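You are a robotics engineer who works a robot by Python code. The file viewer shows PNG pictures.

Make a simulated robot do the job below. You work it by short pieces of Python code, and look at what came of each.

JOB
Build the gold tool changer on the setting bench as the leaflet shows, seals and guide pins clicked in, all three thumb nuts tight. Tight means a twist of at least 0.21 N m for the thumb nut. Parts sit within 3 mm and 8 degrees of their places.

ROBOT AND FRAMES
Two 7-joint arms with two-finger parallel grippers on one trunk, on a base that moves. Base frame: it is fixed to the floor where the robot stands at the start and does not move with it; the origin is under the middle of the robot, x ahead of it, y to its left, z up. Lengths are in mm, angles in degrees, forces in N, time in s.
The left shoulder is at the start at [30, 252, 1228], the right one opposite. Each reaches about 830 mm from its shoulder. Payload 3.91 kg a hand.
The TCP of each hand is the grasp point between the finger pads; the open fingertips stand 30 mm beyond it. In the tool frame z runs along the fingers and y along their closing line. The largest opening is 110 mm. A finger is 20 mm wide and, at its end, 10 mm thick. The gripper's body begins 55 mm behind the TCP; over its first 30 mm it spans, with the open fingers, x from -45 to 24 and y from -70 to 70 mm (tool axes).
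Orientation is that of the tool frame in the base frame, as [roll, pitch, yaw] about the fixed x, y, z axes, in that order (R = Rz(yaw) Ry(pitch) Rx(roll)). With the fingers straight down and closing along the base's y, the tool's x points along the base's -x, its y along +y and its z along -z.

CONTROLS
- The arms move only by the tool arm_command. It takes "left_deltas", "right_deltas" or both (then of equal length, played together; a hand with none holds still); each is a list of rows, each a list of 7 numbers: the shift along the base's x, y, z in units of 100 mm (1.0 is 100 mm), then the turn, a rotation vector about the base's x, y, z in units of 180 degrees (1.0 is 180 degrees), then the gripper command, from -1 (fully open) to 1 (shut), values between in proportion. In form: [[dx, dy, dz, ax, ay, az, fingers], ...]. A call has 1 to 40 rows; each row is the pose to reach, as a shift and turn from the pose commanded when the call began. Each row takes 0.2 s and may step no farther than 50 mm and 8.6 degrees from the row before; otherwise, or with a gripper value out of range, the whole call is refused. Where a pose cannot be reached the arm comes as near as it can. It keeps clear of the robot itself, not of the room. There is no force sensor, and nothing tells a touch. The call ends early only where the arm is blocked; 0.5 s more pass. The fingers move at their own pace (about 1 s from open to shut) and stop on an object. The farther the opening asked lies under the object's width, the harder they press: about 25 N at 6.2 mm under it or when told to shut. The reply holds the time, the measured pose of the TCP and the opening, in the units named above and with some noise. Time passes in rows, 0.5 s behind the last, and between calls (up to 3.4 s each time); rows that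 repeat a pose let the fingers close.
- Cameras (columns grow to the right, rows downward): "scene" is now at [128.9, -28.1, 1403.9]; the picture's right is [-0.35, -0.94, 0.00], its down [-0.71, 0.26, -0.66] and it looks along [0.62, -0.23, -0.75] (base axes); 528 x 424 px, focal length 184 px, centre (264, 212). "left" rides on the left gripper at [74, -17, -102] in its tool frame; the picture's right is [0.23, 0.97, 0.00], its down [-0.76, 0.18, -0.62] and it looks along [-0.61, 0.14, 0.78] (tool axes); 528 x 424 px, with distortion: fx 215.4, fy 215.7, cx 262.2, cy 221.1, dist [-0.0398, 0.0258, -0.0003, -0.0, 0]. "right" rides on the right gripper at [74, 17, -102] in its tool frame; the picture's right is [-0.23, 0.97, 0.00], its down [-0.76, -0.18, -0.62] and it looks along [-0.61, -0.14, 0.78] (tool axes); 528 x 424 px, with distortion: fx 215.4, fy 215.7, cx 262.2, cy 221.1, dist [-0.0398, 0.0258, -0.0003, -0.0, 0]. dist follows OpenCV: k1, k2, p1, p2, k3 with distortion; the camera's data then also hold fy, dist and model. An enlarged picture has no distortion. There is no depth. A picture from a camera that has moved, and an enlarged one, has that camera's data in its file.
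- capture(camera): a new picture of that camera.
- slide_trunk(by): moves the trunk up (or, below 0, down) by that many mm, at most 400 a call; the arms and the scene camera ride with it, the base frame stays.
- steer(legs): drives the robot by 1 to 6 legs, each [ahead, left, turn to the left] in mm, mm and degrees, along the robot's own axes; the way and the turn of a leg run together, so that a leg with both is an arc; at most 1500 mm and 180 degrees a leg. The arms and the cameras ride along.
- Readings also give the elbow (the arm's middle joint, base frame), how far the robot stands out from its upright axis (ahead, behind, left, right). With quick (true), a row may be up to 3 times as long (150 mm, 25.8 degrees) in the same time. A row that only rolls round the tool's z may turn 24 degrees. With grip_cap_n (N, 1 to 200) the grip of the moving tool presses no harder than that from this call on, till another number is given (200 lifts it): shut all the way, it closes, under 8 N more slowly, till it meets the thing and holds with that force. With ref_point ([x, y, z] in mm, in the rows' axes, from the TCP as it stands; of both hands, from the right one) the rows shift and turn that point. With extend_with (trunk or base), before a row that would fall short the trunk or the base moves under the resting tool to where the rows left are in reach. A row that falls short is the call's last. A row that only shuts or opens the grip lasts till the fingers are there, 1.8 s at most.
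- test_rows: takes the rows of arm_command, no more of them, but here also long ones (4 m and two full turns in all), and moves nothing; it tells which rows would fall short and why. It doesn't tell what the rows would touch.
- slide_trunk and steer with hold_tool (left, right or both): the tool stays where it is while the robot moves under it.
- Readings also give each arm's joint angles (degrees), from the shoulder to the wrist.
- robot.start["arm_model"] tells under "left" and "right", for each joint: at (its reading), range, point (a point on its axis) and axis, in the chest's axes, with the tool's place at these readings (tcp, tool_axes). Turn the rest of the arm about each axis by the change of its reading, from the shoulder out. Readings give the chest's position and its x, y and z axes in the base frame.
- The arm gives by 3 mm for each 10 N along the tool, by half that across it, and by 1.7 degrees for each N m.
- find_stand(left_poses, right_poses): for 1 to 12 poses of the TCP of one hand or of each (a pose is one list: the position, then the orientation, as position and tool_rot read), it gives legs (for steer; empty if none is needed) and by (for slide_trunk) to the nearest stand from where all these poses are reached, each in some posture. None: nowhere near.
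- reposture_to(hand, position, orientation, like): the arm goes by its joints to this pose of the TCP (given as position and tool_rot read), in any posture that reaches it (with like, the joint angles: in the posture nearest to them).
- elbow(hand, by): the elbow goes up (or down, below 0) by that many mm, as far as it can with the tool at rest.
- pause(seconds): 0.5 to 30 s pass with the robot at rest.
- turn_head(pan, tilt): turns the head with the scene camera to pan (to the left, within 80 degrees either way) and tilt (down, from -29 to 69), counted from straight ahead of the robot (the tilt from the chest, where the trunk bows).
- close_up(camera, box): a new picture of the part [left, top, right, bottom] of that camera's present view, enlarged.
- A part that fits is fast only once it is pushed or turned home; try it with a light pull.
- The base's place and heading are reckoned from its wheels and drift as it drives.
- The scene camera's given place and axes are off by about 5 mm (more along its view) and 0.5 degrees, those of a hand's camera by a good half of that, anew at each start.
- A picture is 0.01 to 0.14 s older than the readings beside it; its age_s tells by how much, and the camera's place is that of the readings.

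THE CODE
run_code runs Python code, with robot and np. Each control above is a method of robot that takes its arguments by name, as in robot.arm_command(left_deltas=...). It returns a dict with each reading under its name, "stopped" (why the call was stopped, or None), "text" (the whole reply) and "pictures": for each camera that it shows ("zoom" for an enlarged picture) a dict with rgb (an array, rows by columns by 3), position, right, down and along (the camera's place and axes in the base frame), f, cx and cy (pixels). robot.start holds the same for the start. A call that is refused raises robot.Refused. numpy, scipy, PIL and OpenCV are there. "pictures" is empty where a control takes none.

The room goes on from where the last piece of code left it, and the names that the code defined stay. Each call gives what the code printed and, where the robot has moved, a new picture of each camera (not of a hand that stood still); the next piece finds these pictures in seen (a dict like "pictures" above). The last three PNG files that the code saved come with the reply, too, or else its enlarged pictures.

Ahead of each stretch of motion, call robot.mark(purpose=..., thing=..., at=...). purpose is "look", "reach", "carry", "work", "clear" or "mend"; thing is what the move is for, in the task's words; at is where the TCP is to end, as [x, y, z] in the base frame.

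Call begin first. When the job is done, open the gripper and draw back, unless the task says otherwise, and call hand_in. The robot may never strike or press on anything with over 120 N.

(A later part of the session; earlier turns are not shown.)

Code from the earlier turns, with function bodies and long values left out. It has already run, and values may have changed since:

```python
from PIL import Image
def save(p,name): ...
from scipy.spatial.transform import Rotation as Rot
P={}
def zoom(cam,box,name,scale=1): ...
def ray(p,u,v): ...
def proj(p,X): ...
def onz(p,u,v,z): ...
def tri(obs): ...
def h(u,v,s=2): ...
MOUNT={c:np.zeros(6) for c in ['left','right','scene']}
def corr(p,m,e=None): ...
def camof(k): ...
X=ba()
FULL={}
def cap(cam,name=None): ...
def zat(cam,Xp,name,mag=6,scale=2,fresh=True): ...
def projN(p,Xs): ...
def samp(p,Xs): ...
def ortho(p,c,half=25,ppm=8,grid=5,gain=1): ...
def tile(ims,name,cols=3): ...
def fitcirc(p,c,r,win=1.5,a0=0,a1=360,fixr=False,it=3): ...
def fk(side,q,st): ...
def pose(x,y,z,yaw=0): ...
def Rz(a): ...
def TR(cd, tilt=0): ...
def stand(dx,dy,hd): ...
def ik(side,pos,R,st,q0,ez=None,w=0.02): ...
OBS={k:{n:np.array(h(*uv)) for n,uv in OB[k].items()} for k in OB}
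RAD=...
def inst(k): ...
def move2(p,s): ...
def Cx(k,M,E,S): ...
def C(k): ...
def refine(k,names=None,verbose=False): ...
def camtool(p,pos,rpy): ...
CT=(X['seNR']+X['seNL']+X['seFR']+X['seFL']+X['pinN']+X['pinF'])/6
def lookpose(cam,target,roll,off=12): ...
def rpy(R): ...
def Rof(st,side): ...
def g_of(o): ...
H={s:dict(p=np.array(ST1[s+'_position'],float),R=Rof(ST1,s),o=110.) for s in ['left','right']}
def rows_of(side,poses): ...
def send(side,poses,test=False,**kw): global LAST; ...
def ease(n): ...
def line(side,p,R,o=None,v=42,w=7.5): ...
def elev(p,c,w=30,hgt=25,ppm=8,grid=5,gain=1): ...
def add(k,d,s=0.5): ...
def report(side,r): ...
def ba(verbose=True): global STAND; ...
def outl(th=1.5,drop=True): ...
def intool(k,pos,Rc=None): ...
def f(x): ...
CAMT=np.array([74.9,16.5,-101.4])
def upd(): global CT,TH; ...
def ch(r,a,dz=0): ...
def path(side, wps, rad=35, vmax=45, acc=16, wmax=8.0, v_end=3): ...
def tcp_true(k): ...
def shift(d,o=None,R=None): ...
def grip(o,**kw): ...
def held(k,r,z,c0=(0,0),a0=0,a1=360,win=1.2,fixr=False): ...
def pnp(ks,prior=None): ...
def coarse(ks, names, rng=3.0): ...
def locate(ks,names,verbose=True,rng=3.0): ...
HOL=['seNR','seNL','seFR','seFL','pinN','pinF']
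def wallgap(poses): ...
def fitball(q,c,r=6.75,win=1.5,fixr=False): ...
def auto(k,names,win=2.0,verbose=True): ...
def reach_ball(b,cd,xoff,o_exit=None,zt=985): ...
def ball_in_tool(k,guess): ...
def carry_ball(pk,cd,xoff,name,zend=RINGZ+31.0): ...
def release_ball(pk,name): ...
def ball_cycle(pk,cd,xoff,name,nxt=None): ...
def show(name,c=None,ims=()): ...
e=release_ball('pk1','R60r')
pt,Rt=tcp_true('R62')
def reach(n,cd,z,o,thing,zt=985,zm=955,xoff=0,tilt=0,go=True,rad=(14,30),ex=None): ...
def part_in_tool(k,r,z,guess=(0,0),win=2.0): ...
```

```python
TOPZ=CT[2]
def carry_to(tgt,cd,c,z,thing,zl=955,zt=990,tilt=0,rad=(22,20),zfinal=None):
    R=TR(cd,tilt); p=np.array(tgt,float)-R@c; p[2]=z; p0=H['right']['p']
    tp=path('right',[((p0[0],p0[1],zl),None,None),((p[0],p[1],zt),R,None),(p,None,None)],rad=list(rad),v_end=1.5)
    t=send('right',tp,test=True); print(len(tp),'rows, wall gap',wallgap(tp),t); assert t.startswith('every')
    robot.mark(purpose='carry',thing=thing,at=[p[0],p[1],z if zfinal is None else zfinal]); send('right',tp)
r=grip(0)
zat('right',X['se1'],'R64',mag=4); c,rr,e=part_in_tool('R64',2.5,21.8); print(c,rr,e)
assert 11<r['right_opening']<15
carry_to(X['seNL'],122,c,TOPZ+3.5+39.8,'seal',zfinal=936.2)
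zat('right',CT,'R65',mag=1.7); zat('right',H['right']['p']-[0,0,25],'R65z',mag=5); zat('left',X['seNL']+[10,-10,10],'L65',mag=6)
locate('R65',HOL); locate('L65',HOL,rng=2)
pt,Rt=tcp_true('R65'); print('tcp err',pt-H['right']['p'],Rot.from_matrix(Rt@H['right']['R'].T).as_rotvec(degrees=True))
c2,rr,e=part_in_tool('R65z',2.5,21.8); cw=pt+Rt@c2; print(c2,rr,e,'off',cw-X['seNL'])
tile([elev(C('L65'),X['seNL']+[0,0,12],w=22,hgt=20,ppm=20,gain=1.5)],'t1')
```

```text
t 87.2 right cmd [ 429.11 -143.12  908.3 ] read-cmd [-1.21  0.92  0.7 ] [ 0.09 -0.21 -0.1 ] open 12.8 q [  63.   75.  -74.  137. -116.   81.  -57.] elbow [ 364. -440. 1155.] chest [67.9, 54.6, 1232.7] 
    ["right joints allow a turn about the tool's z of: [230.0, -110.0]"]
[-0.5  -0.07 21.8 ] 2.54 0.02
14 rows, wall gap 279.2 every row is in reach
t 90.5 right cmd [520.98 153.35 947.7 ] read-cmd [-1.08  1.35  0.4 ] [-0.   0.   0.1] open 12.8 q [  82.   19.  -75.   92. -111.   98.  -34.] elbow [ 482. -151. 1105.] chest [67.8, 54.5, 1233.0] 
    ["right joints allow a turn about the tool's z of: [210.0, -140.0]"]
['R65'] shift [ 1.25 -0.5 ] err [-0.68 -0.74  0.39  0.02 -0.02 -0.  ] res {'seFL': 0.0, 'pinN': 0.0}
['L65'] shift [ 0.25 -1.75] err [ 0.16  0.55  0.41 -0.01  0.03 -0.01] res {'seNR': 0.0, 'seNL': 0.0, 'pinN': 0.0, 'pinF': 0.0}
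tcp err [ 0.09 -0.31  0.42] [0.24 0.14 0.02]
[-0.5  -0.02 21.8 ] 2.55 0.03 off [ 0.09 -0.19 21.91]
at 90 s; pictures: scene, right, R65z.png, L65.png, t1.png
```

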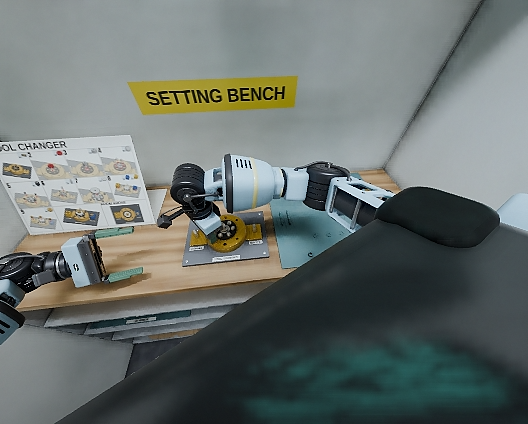

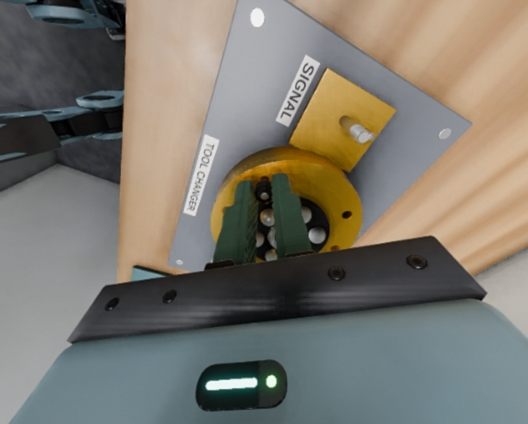

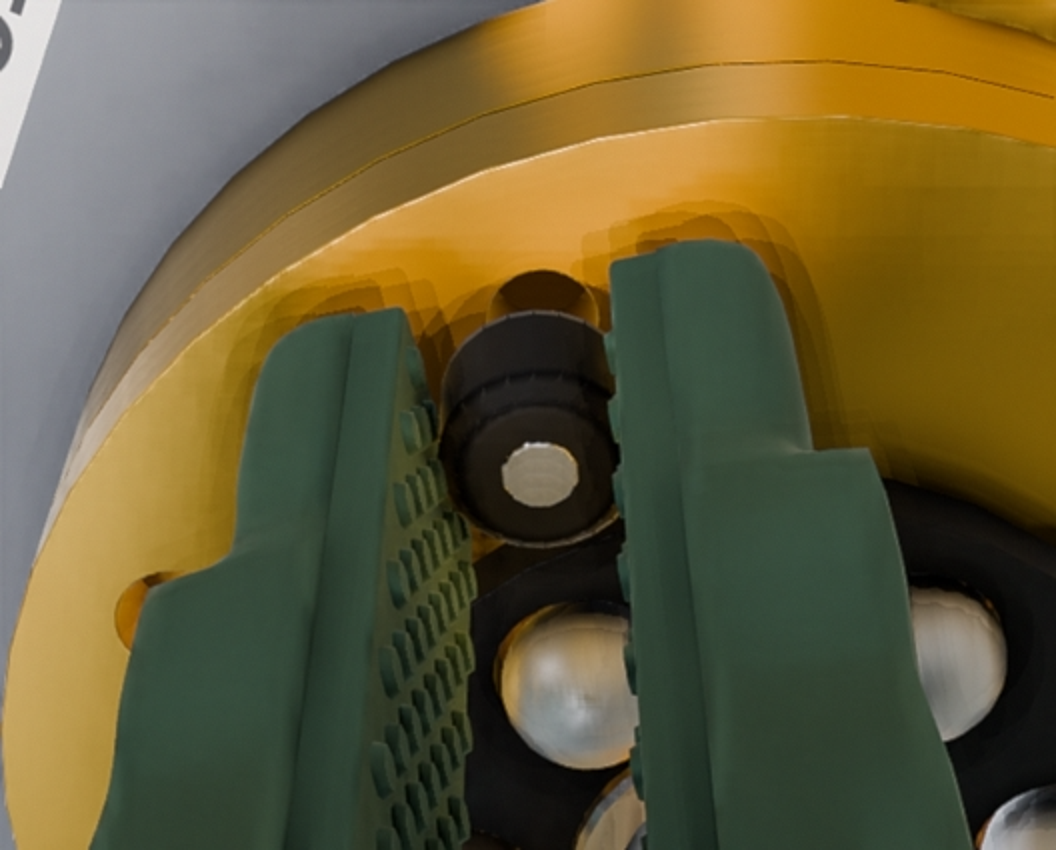

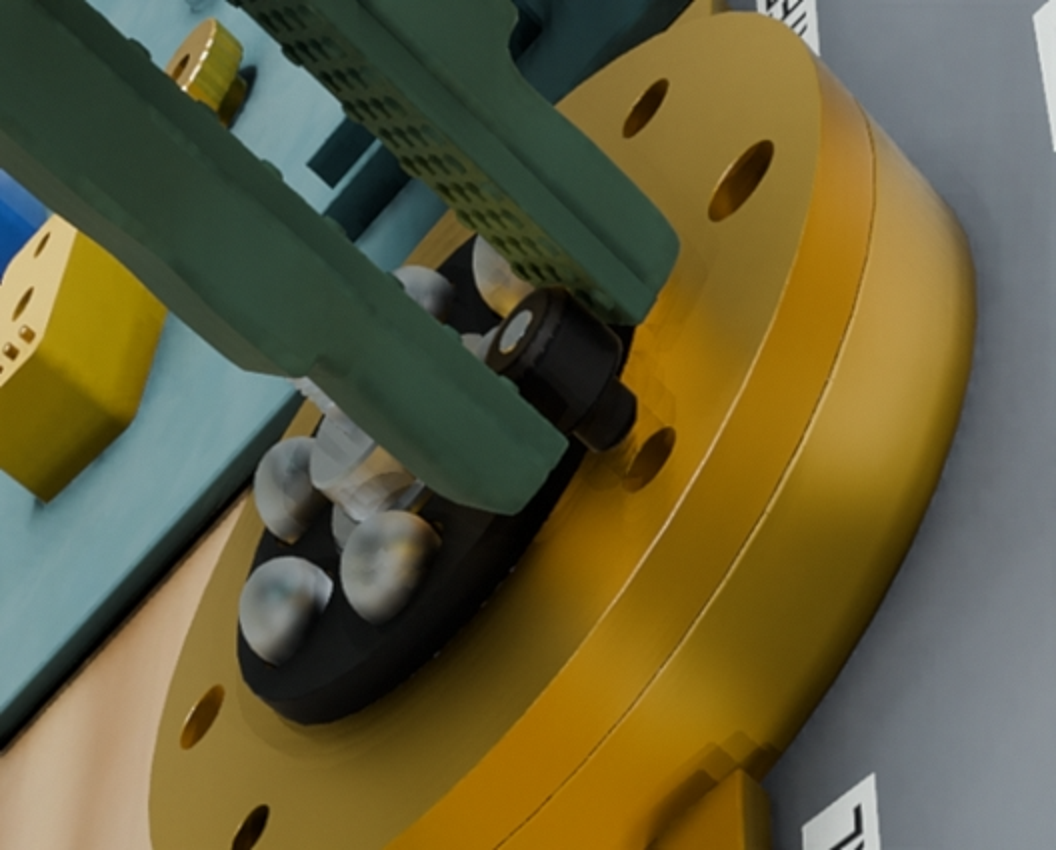

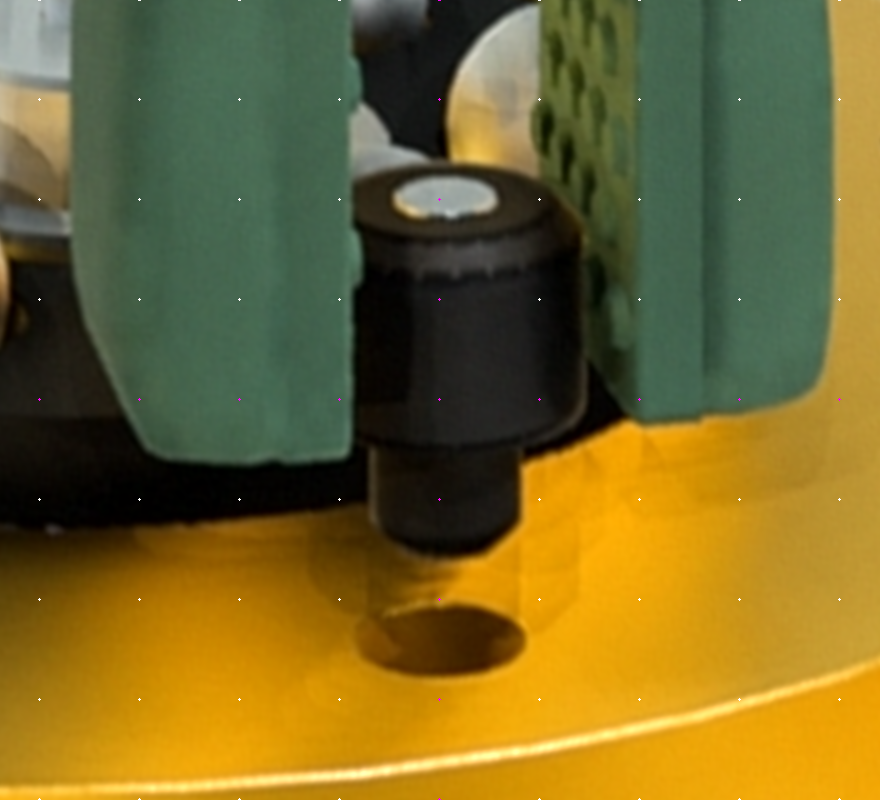

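```python
SCR=['sNR','sNL','sFR','sFL']; NZ=[0]
def zq(cam,Xp,mag):
    NZ[0]+=1; name=cam[0].upper()+'q%d'%NZ[0]
    u,v=proj(corr(FULL[cam],MOUNT[cam]),Xp); w=528/mag; hh=424/mag
    l=min(max(u-w/2,0),528-w); t=min(max(v-hh/2,0),424-hh)
    P[name]=robot.close_up(camera=cam,box=[float(l),float(t),float(l+w),float(t+hh)])['pictures']['zoom']; return name
def fix(names=None,verbose=True):
    names=HOL+SCR if names is None else names
    cap('right'); q=corr(FULL['right'],MOUNT['right']); ks=[]; covered=set()
    for n in names:
        if (X[n]-q['position'])@q['along']<30 or n in covered: continue
        u,v=proj(q,X[n])
        if 8<u<520 and 8<v<(300-0.15*u if 90<u<450 else 330):
            k=zq('right',X[n],3); ks.append(k)
            for m in names:
                uu,vv=proj(C(k),X[m])
                if 40<uu<488 and 40<vv<384: covered.add(m)
    locate(ks,names,verbose=False,rng=2.5); pt,Rt=tcp_true(ks[0])
    if verbose: print('   fix: tcp-cmd',pt-H['right']['p'],'rot',Rot.from_matrix(Rt@H['right']['R'].T).as_rotvec(degrees=True),{n:round(float(np.linalg.norm(proj(C(k),X[n])-OBS[k][n])),1) for k in ks for n in OBS[k]})
    for k in ks: OBS.pop(k)
    return pt,Rt
def lview(c,name,w=22,hgt=20,ppm=16,gain=1.4,feats=None):
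    cap('left'); k0=zq('left',CT+[0,0,5],5); locate(k0,feats or HOL,rng=2,verbose=False); OBS.pop(k0)
    k=zq('left',c,6); P[name]=P[k]; return elev(C(name),c,w=w,hgt=hgt,ppm=ppm,gain=gain)
def seal_state(hole,name,zin=21.8,r=2.5):
    pt,Rt=fix(); k=zq('right',H['right']['p']-[0,0,zin],5); c2,rr,e=part_in_tool(k,r,zin); cw=pt+Rt@c2
    print('   in tool',c2,rr,e,'top-hole',cw-X[hole]); return pt,Rt,cw
pt,Rt,cw=seal_state('seNL','a')
robot.mark(purpose='work',thing='seal',at=(H['right']['p']+[0,0,-12]).tolist())
d=np.array([0.1,0.2,0]); Z0=H['right']['p'][2]-12.0
send('right',path('right',[shift(d+[0,0,-2.5]),shift(d+[0,0,-15.3])],rad=1.5,vmax=4,acc=4,v_end=1.5))
seal_state('seNL','a'); tile([lview(X['seNL']+[0,0,8],'L66')],'t1')
```

```text
fix: tcp-cmd [-0.21  0.    0.41] rot [0.1 0.1 0. ] {'seNL': 1.0, 'sNR': 0.3, 'seFL': 0.3, 'pinN': 0.2, 'pinF': 0.4, 'sNL': 0.6, 'sFL': 0.4}
   in tool [-0.5  -0.03 21.8 ] 2.56 0.03 top-hole [-0.21  0.07 21.9 ]
t 91.7 right cmd [521.08 153.55 932.4 ] read-cmd [1.32 0.35 2.9 ] [0.08 0.05 0.3 ] open 12.8 q [  81.   19.  -75.   91. -112.   96.  -35.] elbow [ 481. -152. 1104.] chest [67.4, 54.1, 1233.1] 
    ["right joints allow a turn about the tool's z of: [220.0, -140.0]"]
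   fix: tcp-cmd [ 0.22 -0.64  3.86] rot [0.25 0.18 0.04] {'sNR': 0.2, 'pinN': 1.3, 'seFL': 0.2, 'sNL': 0.4, 'sFL': 0.4}
   in tool [-0.48 -0.03 21.8 ] 2.56 0.02 top-hole [ 0.27 -0.3  10.05]
at 92 s; pictures: scene, right, t1.png
```

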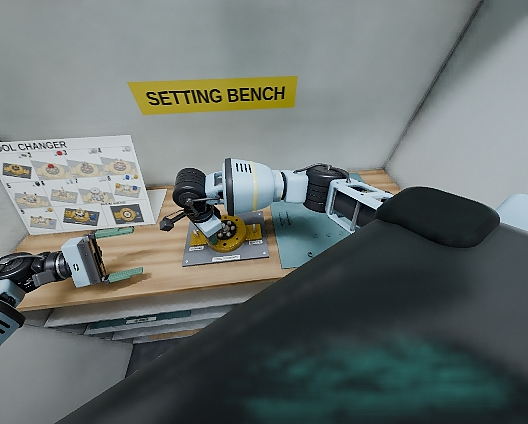

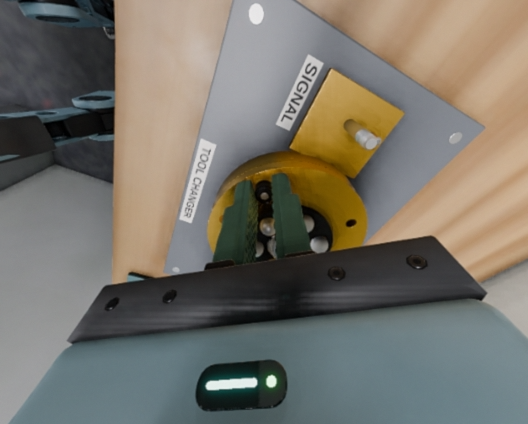

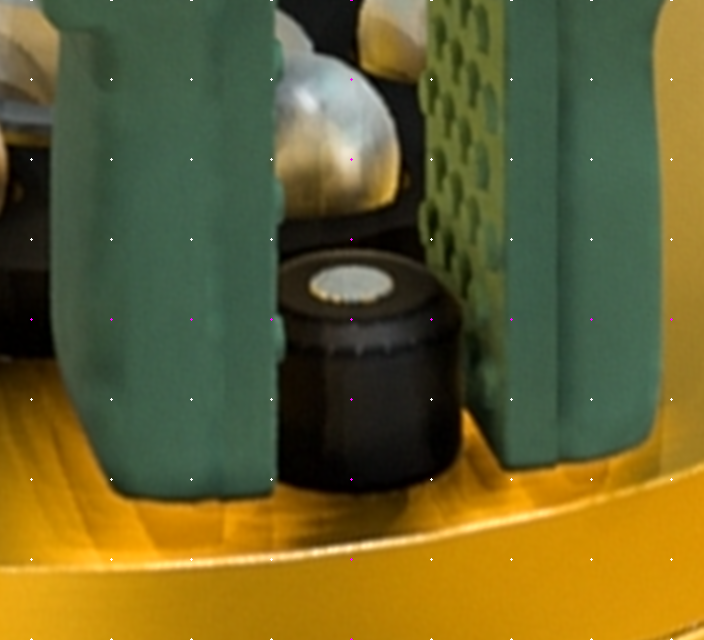

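```python
def zrows(zs,o=None):
    p=H['right']['p']; return [(np.array([p[0],p[1],z]),H['right']['R'],H['right']['o'] if o is None else o) for z in zs]
ZN=935.85
send('right',zrows([931,ZN-6.2,ZN-6.2,932.5,ZN,ZN+1.4]))
seal_state('seNL','a'); tile([lview(X['seNL']+[0,0,8],'L67')],'t1')
```

```text
t 93.1 right cmd [521.08 153.55 937.25] read-cmd [ 1.32  0.35 -1.95] [0.03 0.14 0.3 ] open 12.8 q [  81.   19.  -75.   91. -112.   96.  -34.] elbow [ 482. -150. 1104.] chest [68.0, 54.6, 1232.7] 
    ["right joints allow a turn about the tool's z of: [220.0, -140.0]"]
   fix: tcp-cmd [ 0.22 -0.66 -0.92] rot [0.25 0.26 0.08] {'sNR': 0.4, 'seFL': 0.2, 'sNL': 0.2, 'sFL': 0.3}
   in tool [-0.53 -0.03 21.8 ] 2.55 0.03 top-hole [ 0.27 -0.36 10.12]
at 93 s; pictures: scene, t1.png
```

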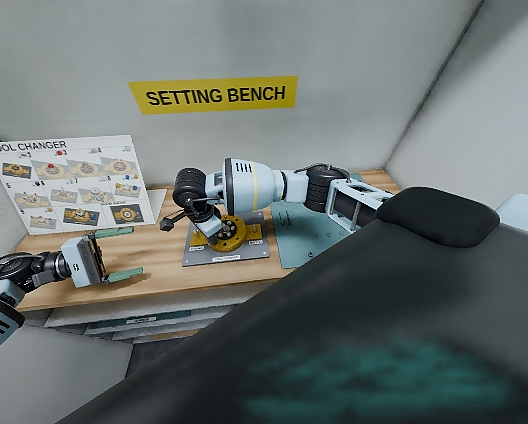

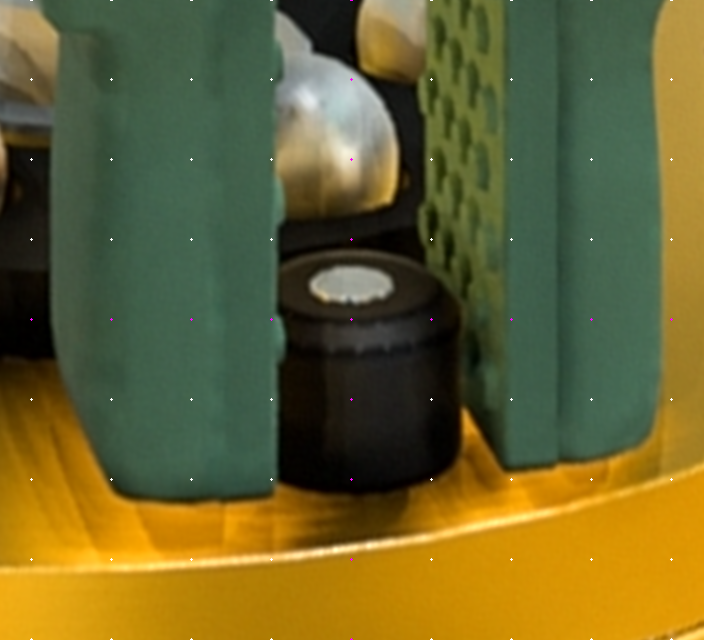

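```python
send('right',zrows([ZN+2.5]))
pt,Rt,cw=seal_state('seNL','a'); tile([lview(X['seNL']+[0,0,8],'L68')],'t1')
```

```text
t 93.4 right cmd [521.08 153.55 938.35] read-cmd [ 1.32  0.35 -3.05] [0.03 0.14 0.3 ] open 12.8 q [  81.   19.  -75.   91. -112.   96.  -34.] elbow [ 483. -151. 1103.] chest [68.1, 54.7, 1232.8] 
    ["right joints allow a turn about the tool's z of: [220.0, -140.0]"]
   fix: tcp-cmd [ 0.29 -0.67 -2.05] rot [0.28 0.28 0.08] {'pinN': 1.8, 'sNR': 0.2, 'seFL': 0.2, 'sNL': 0.4, 'sFL': 0.3}
   in tool [-0.54 -0.02 21.8 ] 2.55 0.02 top-hole [ 0.35 -0.36 10.09]
at 93 s; pictures: scene, t1.png
```

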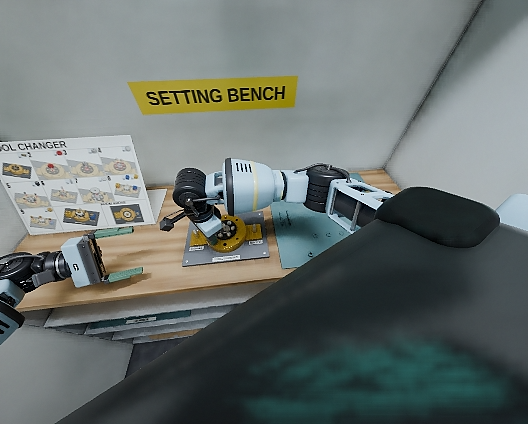

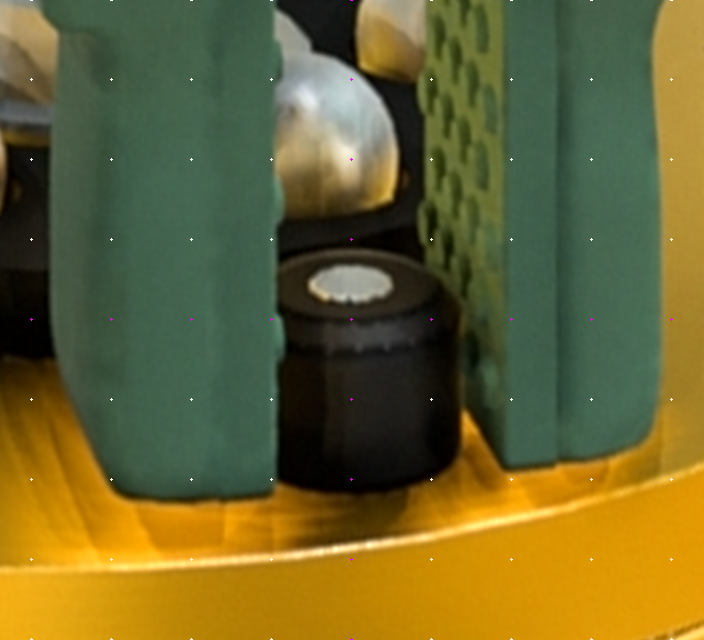

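```python
def let_go(thing,o):
    robot.mark(purpose='clear',thing=thing,at=(H['right']['p']+[0,0,45]).tolist()); grip(o)
def pick(n,cd,z,o,thing,r,wmin,wmax,zm=950,zt=985,**kw):
    reach(n,cd,z,o,thing,zm=zm,zt=zt,**kw); zin=z-X[n][2]
    cap('right'); k=zq('right',X[n],4); c,rr,e=part_in_tool(k,r,zin); print('   before grip',c,rr,e); assert e<0.12 and abs(c[1])<2.5 and abs(c[0])<3
    if abs(c[1])>0.5:
        p=H['right']['p']+H['right']['R']@np.array([0,c[1],0]); rep=send('right',[(p,H['right']['R'],H['right']['o']),(p,H['right']['R'],0)])
        if rep['right_opening']>wmax: rep=grip(0)
    else: rep=grip(0)
    zat('right',X[n],'Rgrip',mag=4); c,rr,e=part_in_tool('Rgrip',r,zin); print('   gripped',c,rr,e); assert wmin<rep['right_opening']<wmax
    return c
let_go('seal',21)
c=pick('se2',180,908.3,26,'seal',2.5,11,15)
carry_to(X['seNR'],202,c,947.2,'seal',zfinal=936.2)
pt,Rt,cw=seal_state('seNR','a'); tile([lview(X['seNR']+[0,0,10],'L69',feats=['pinN','pinF','seFL'])],'t1')
```

```text
t 94.1 right cmd [521.08 153.55 938.35] read-cmd [ 0.52 -0.05 -0.35] [0.12 0.19 0.3 ] open 20.7 q [  81.   19.  -75.   91. -112.   96.  -34.] elbow [ 483. -151. 1104.] chest [67.8, 54.5, 1233.0] 
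    ["right joints allow a turn about the tool's z of: [220.0, -140.0]"]
15 rows, wall gap 279.2 every row is in reach
t 97.5 right cmd [ 423.55 -202.91  908.3 ] read-cmd [-1.25 -0.79 -1.4 ] [ 0.1 -0.2  0. ] open 25.8 q [  63.   87.  -78.  138. -114.   72. -106.] elbow [ 319. -473. 1204.] chest [67.6, 54.4, 1232.9] 
    ["right joints allow a turn about the tool's z of: [270.0, -60.0]"]
   before grip [-1.01  0.46 21.81] 2.55 0.03
t 98.3 right cmd [ 423.55 -202.91  908.3 ] read-cmd [-1.15 -0.69 -1.4 ] [ 0.1 -0.2  0. ] open 12.3 q [  63.   87.  -78.  138. -114.   72. -106.] elbow [ 319. -473. 1204.] chest [67.8, 54.5, 1232.9] 
    ["right joints allow a turn about the tool's z of: [270.0, -60.0]"]
   gripped [-1.02 -0.06 21.81] 2.55 0.02
13 rows, wall gap 289.7 every row is in reach
t 101.4 right cmd [513.07  76.58 947.2 ] read-cmd [-0.37  0.72 -0.7 ] [-0.02 -0.22  0.1 ] open 12.3 q [  82.   33.  -77.  106. -108.   95. -112.] elbow [ 484. -230. 1119.] chest [67.8, 54.5, 1232.9] 
    ["right joints allow a turn about the tool's z of: [290.0, -60.0]"]
   fix: tcp-cmd [0.33 0.37 0.4 ] rot [-0.05  0.08  0.01] {'pinN': 0.1, 'sFR': 0.1, 'sNR': 0.1, 'sNL': 0.1}
   in tool [-1.02 -0.06 21.8 ] 2.56 0.03 top-hole [ 0.31  0.35 21.41]
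at 101 s; pictures: scene, right, Rgrip.png, t1.png
```

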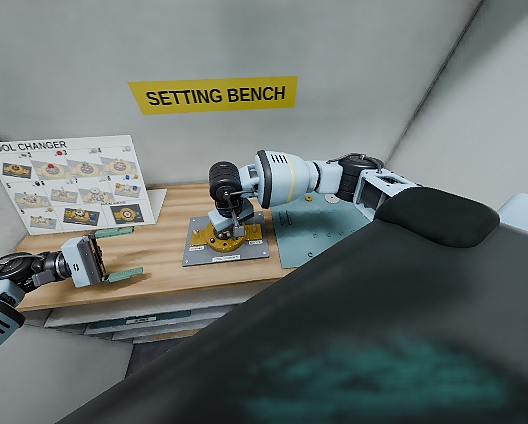

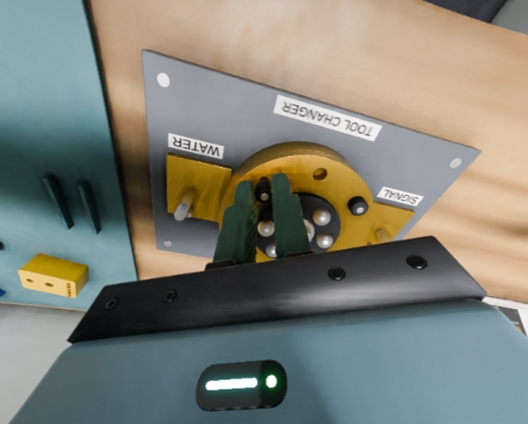

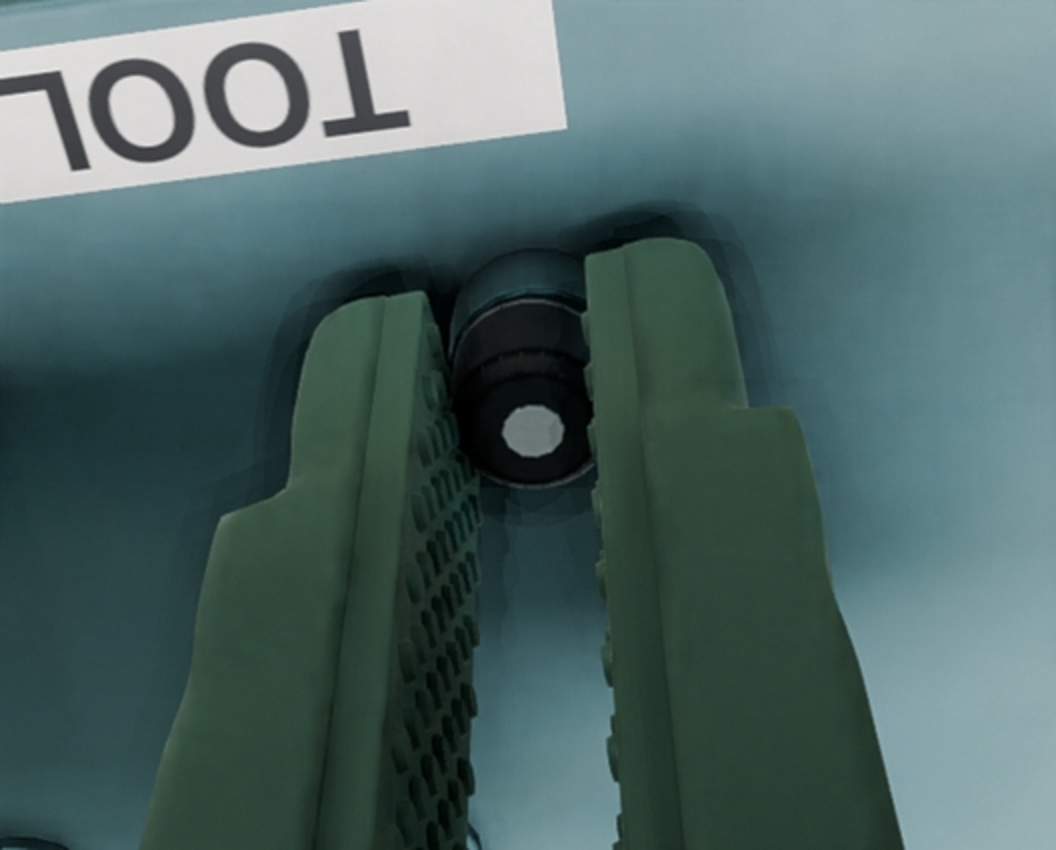

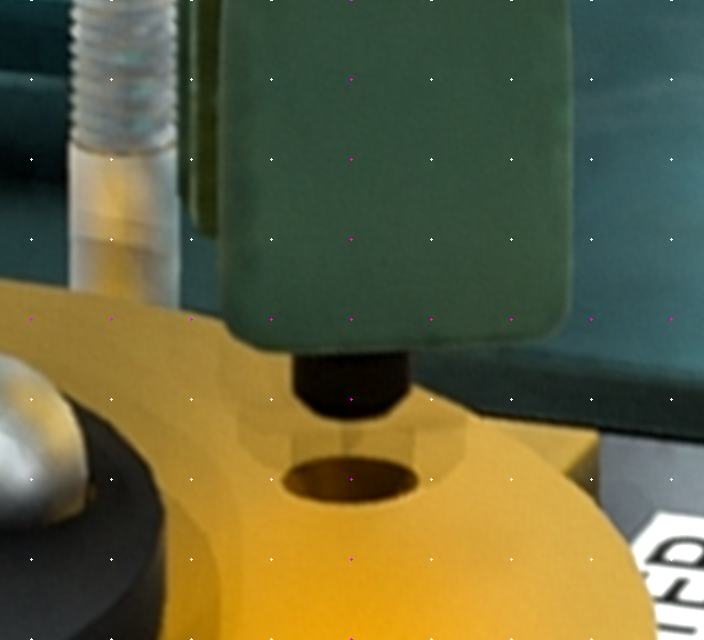

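```python
def click(thing,d,drop,press=6.2,pull=2.4):
    p0=H['right']['p'].copy(); R=H['right']['R']; o=H['right']['o']; zn=p0[2]-drop
    robot.mark(purpose='work',thing=thing,at=[p0[0]+d[0],p0[1]+d[1],zn])
    tp=path('right',[shift([d[0],d[1],-2.5]),shift([d[0],d[1],-drop-press])],rad=1.5,vmax=4,acc=4,v_end=1.5)
    pe=tp[-1][0]; tp+=[(np.array([pe[0],pe[1],z]),R,o) for z in [zn-press,zn-press,zn-3,zn,zn+1.4,zn+pull]]
    return send('right',tp)
click('seal',[-0.1,-0.3],11.3)
pt,Rt,cw=seal_state('seNR','a'); tile([lview(X['seNR']+[0,0,10],'L70',feats=['pinN','pinF','seFL'])],'t1')
```

```text
t 103.7 right cmd [512.97  76.28 938.3 ] read-cmd [ 0.33  1.42 -3.7 ] [-0.07 -0.35  0.1 ] open 12.5 q [  81.   33.  -78.  106. -110.   94. -112.] elbow [ 480. -232. 1117.] chest [70.0, 54.7, 1232.4] 
    ["right joints allow a turn about the tool's z of: [290.0, -60.0]"]
   fix: tcp-cmd [ 0.44  0.5  -2.4 ] rot [-0.11 -0.05 -0.01] {'pinN': 0.0, 'sFR': 0.1, 'sNR': 0.1, 'sNL': 0.1}
   in tool [-1.18 -0.12 21.8 ] 2.57 0.02 top-hole [0.54 0.16 9.72]
at 104 s; pictures: scene, right, t1.png
```

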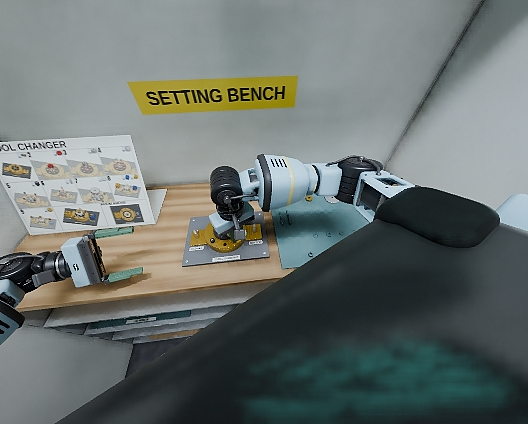

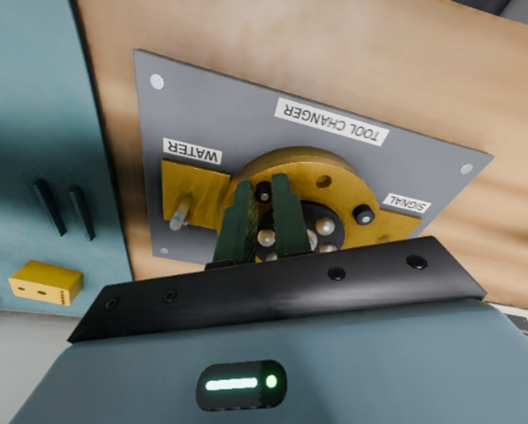

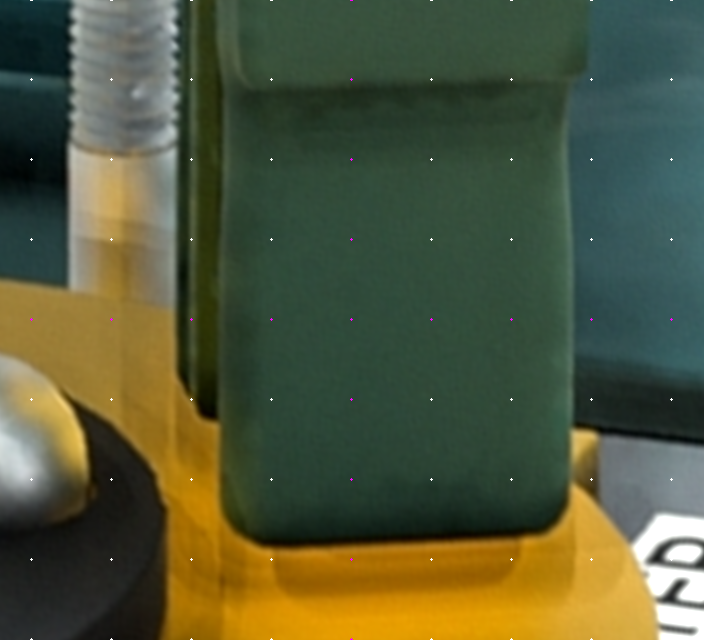

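```python
let_go('seal',21)
c=pick('se3',180,908.5,26,'seal',2.5,11,15)
carry_to(X['seFL'],202,c,947.2,'seal',zfinal=936.2)
HOL=['seFR','seFL','pinN','pinF']
pt,Rt,cw=seal_state('seFL','a',zin=c[2]); tile([lview(X['seFL']+[0,0,10],'L71',feats=['pinN','pinF','seFL'])],'t1')
```

```text
t 104.4 right cmd [512.97  76.28 938.3 ] read-cmd [ 2.13  0.32 -0.1 ] [-0.07 -0.35  0.1 ] open 20.5 q [  82.   33.  -78.  106. -109.   94. -112.] elbow [ 478. -231. 1116.] chest [69.5, 54.6, 1232.6] 
    ["right joints allow a turn about the tool's z of: [290.0, -60.0]"]
15 rows, wall gap 289.8 every row is in reach
t 107.8 right cmd [ 417.99 -262.76  908.5 ] read-cmd [-0.09  1.16 -0.7 ] [0.2 0.  0.4] open 25.8 q [  61.   98.  -80.  137. -112.   63. -116.] elbow [ 273. -492. 1248.] chest [68.5, 54.7, 1233.3] 
    ["right joints allow a turn about the tool's z of: [290.0, -50.0]"]
   before grip [-0.45 -0.18 22.01] 2.57 0.02
t 108.4 right cmd [ 417.99 -262.76  908.5 ] read-cmd [ 0.01  0.86 -0.9 ] [0. 0. 0.] open 12.6 q [  61.   98.  -80.  137. -112.   63. -116.] elbow [ 276. -493. 1247.] chest [68.6, 54.7, 1233.3] 
    ["right joints allow a turn about the tool's z of: [290.0, -50.0]"]
   gripped [-0.53 -0.11 22.01] 2.56 0.03
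17 rows, wall gap 213.0 every row is in reach
t 112.2 right cmd [596.67 145.58 947.2 ] read-cmd [-0.77 -0.28 -1.4 ] [-0.26  0.11  0.2 ] open 12.6 q [  87.   18.  -77.   76. -108.   92. -127.] elbow [ 488. -145. 1134.] chest [68.4, 55.3, 1233.7] 
    ["right joints allow a turn about the tool's z of: [310.0, -40.0]"]
   fix: tcp-cmd [-0.38 -0.12 -0.14] rot [-0.08  0.2   0.06] {'seFR': 0.2, 'pinF': 0.2, 'seFL': 0.2, 'sFL': 0.2, 'sFR': 0.1}
   in tool [-0.57 -0.05 22.01] 2.53 0.03 top-hole [-0.44 -0.08 20.67]
at 112 s; pictures: scene, right, Rgrip.png, t1.png
```

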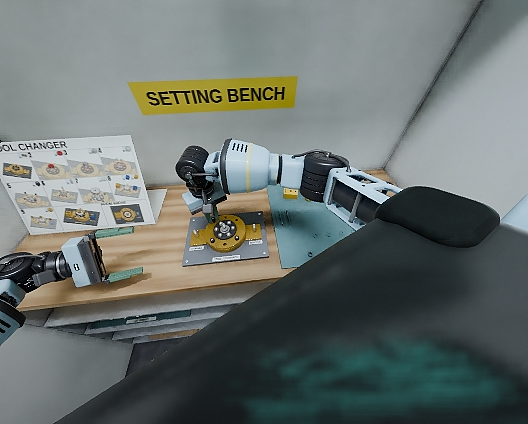

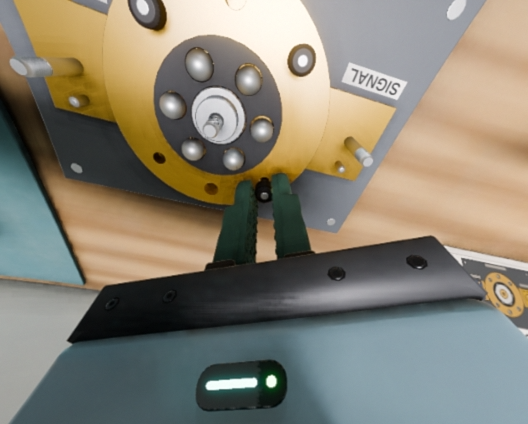

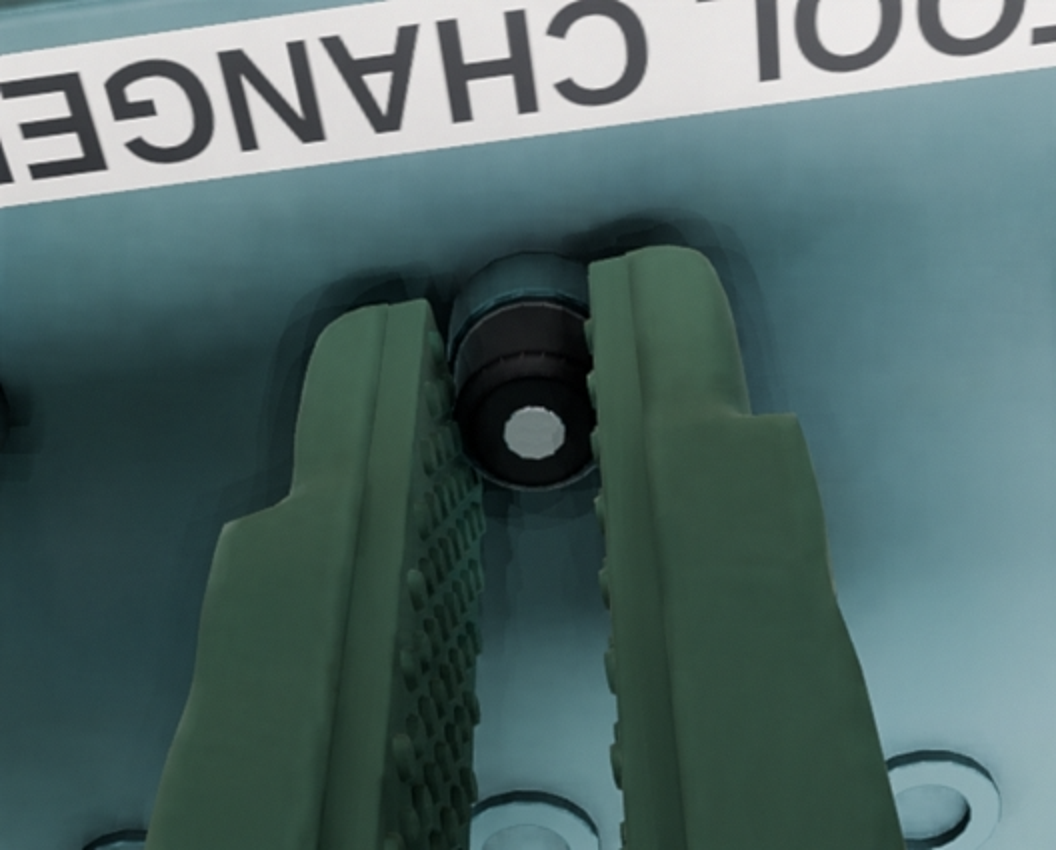

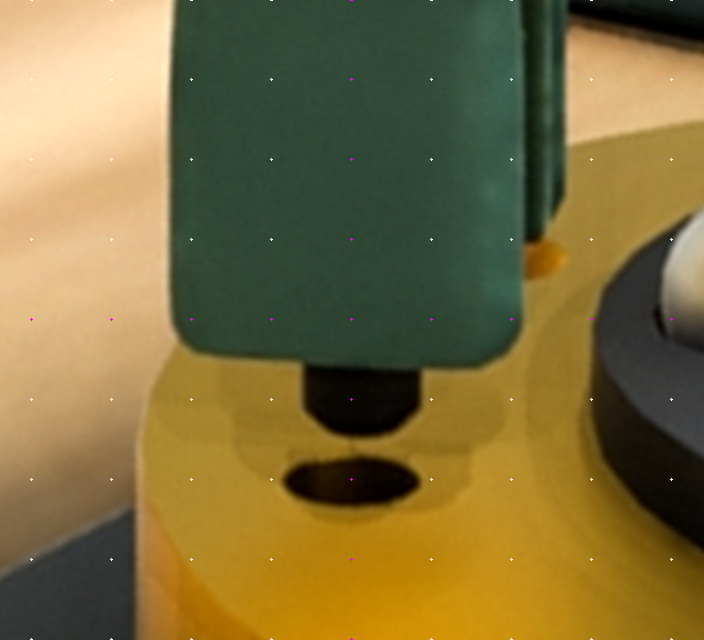

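```python
zin=c[2]
click('seal',[0.55,0.2],10.7)
pt,Rt,cw=seal_state('seFL','a',zin=zin); tile([lview(X['seFL']+[0,0,10],'L72',feats=['pinN','pinF'])],'t1')
```

```text
t 114.4 right cmd [597.22 145.78 938.9 ] read-cmd [ 1.18  0.92 -3.5 ] [-0.26  0.11  0.3 ] open 12.7 q [  86.   18.  -78.   76. -109.   91. -127.] elbow [ 489. -141. 1130.] chest [69.1, 55.2, 1233.2] 
    ["right joints allow a turn about the tool's z of: [320.0, -40.0]"]
   fix: tcp-cmd [-0.27 -0.22 -3.08] rot [-0.02  0.2   0.11] {'seFR': 0.2, 'pinF': 0.2, 'sFL': 0.1, 'sFR': 0.1}
   in tool [-1.01 -0.12 22.01] 2.56 0.03 top-hole [0.65 0.15 9.42]
at 114 s; pictures: scene, right, t1.png
```

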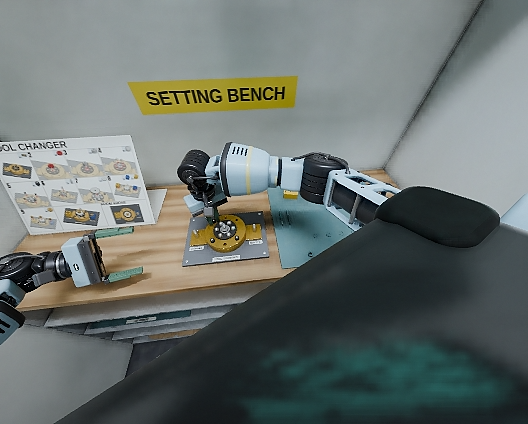

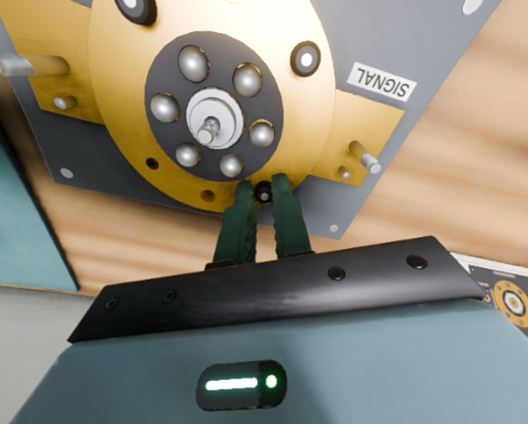

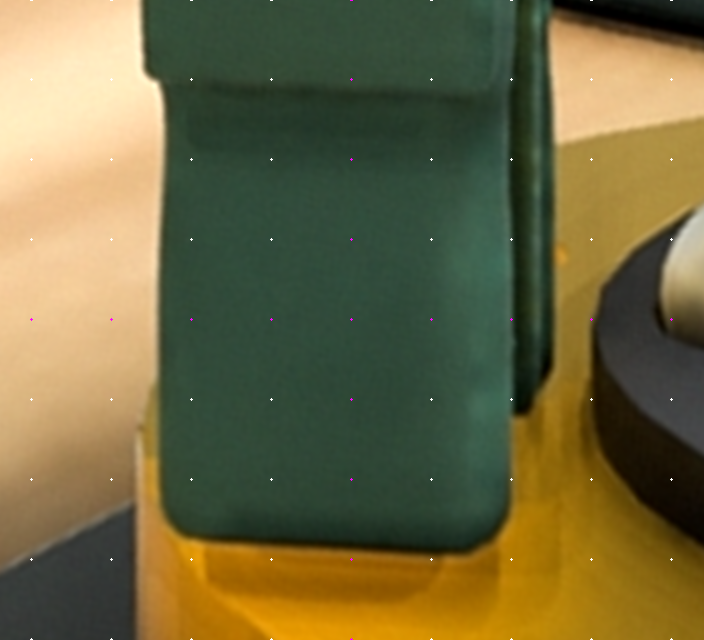

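```python
let_go('seal',21)
HOL=['seFR','pinN','pinF']
c=pick('se4',130,908.5,26,'seal',2.5,11,15)
carry_to(X['seFR'],130,c,947.2,'seal',zfinal=936.2)
pt,Rt,cw=seal_state('seFR','a',zin=c[2]); tile([lview(X['seFR']+[0,0,10],'L73',feats=['pinN','pinF'])],'t1')
zat('scene',X['seFR'],'S73',mag=6); k=zat('right',X['seFR'],'R73',mag=5)
```

```text
t 115.1 right cmd [597.22 145.78 938.9 ] read-cmd [ 0.38 -1.18  0.3 ] [-0.17  0.15  0.3 ] open 20.3 q [  86.   18.  -78.   76. -109.   92. -127.] elbow [ 491. -143. 1129.] chest [68.7, 55.0, 1233.5] 
    ["right joints allow a turn about the tool's z of: [320.0, -40.0]"]
21 rows, wall gap 212.4 every row is in reach
t 119.6 right cmd [ 467.11 -462.62  908.5 ] read-cmd [ 0.89  0.42 -1.3 ] [-0.06  0.08 -0.2 ] open 25.8 q [  64.  109.  -87.  106.  -87.   53. -114.] elbow [ 224. -505. 1283.] chest [68.2, 55.2, 1233.7] 
    ["right joints allow a turn about the tool's z of: [280.0, -50.0]"]
   before grip [-0.46  0.89 22.01] 2.55 0.02
t 120.3 right cmd [ 467.79 -462.04  908.5 ] read-cmd [ 0.31  0.44 -0.8 ] [-0.06  0.08 -0.2 ] open 12.4 q [  64.  109.  -86.  106.  -87.   53. -113.] elbow [ 227. -502. 1280.] chest [68.2, 55.2, 1233.7] 
    ["right joints allow a turn about the tool's z of: [280.0, -50.0]"]
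   gripped [-0.33 -0.09 22.01] 2.54 0.03
19 rows, wall gap 205.9 every row is in reach
t 124.5 right cmd [589.92  70.01 947.2 ] read-cmd [ 0.48  1.39 -0.1 ] [0.22 0.05 0.3 ] open 12.4 q [  82.   31.  -72.   90. -110.   95.  -55.] elbow [ 485. -218. 1119.] chest [69.0, 55.8, 1233.6] 
    ["right joints allow a turn about the tool's z of: [240.0, -120.0]"]
   fix: tcp-cmd [0.14 0.12 0.53] rot [0.39 0.03 0.15] {'seFR': 0.3, 'pinF': 0.5, 'sFR': 0.1, 'pinN': 0.2, 'sNR': 0.2}
   in tool [-0.27 -0.07 22.01] 2.55 0.02 top-hole [ 0.1   0.32 21.3 ]
at 124 s; pictures: scene, right, t1.png, S73.png, R73.png
```

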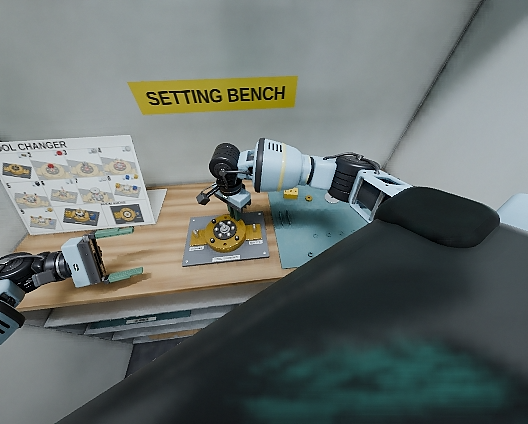

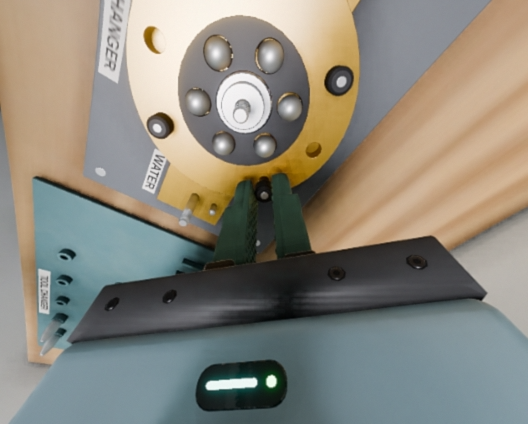

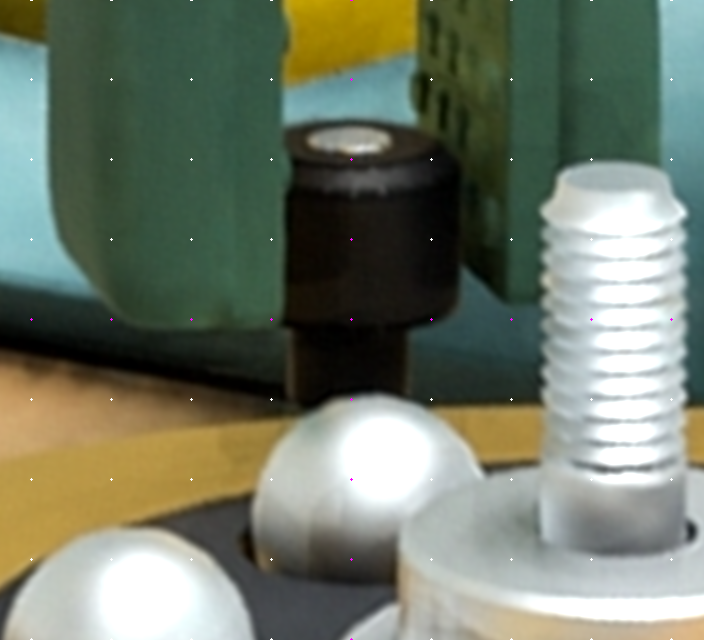

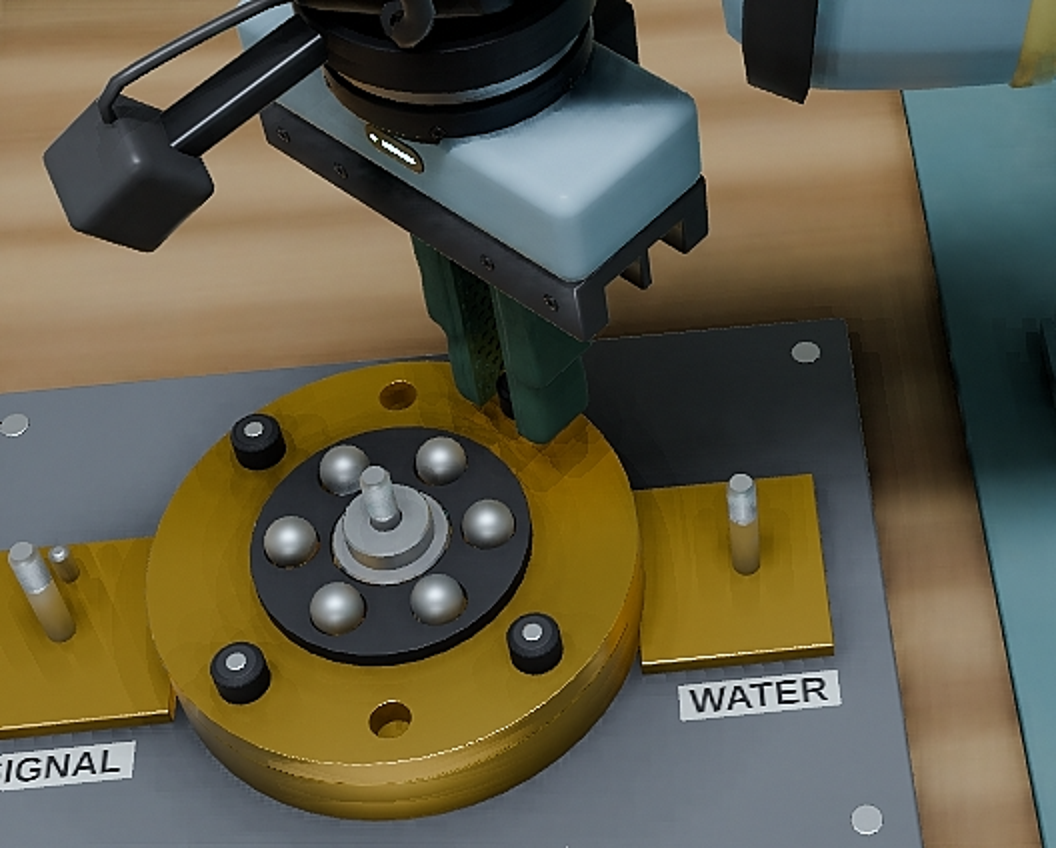

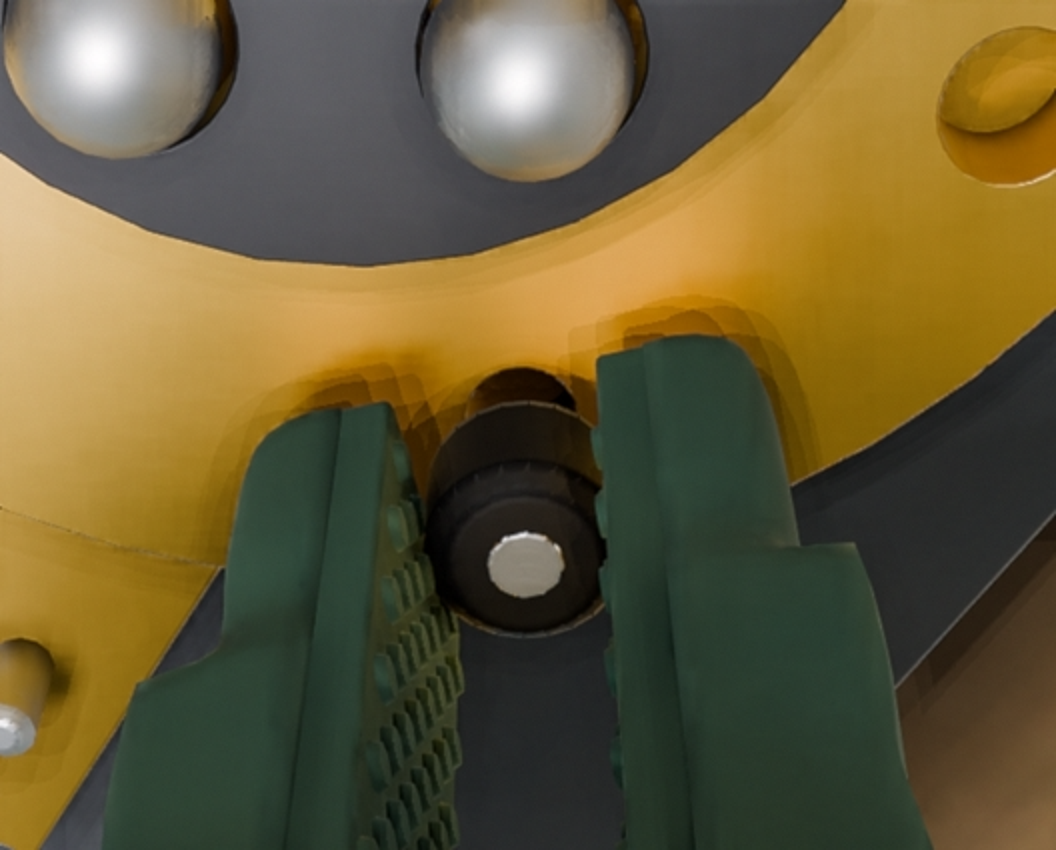

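```python
zin=c[2]
click('seal',[-0.1,-0.3],11.25)
HOL=['pinN','pinF']
pt,Rt,cw=seal_state('seFR','a',zin=zin); tile([lview(X['seFR']+[0,0,10],'L74',feats=['pinN','pinF'])],'t1')
tile([elev(C('R59p'),X['p2']-[0,0,20],w=16,hgt=30,ppm=14),elev(C('S2'),X['p2']-[0,0,20],w=16,hgt=30,ppm=14),elev(C('S2'),X['p1']-[0,0,20],w=16,hgt=30,ppm=14)],'t2')
print(X['p1'],X['p2'])
```

```text
t 126.8 right cmd [589.82  69.71 938.35] read-cmd [-0.12  0.69 -3.25] [ 0.21 -0.09  0.2 ] open 12.4 q [  81.   31.  -73.   90. -110.   94.  -55.] elbow [ 480. -221. 1114.] chest [69.5, 56.0, 1233.3] 
    ["right joints allow a turn about the tool's z of: [240.0, -120.0]"]
   fix: tcp-cmd [ 0.15 -0.1  -1.87] rot [ 0.31 -0.09  0.12] {'pinN': 0.2, 'pinF': 0.2, 'sNR': 0.4, 'sFR': 0.7}
   in tool [-0.32 -0.02 22.01] 2.56 0.03 top-hole [ 0.12 -0.23 10.05]
[ 412.4  -322.38  908.36] [ 406.89 -382.27  908.36]
at 127 s; pictures: scene, right, t1.png, t2.png
```

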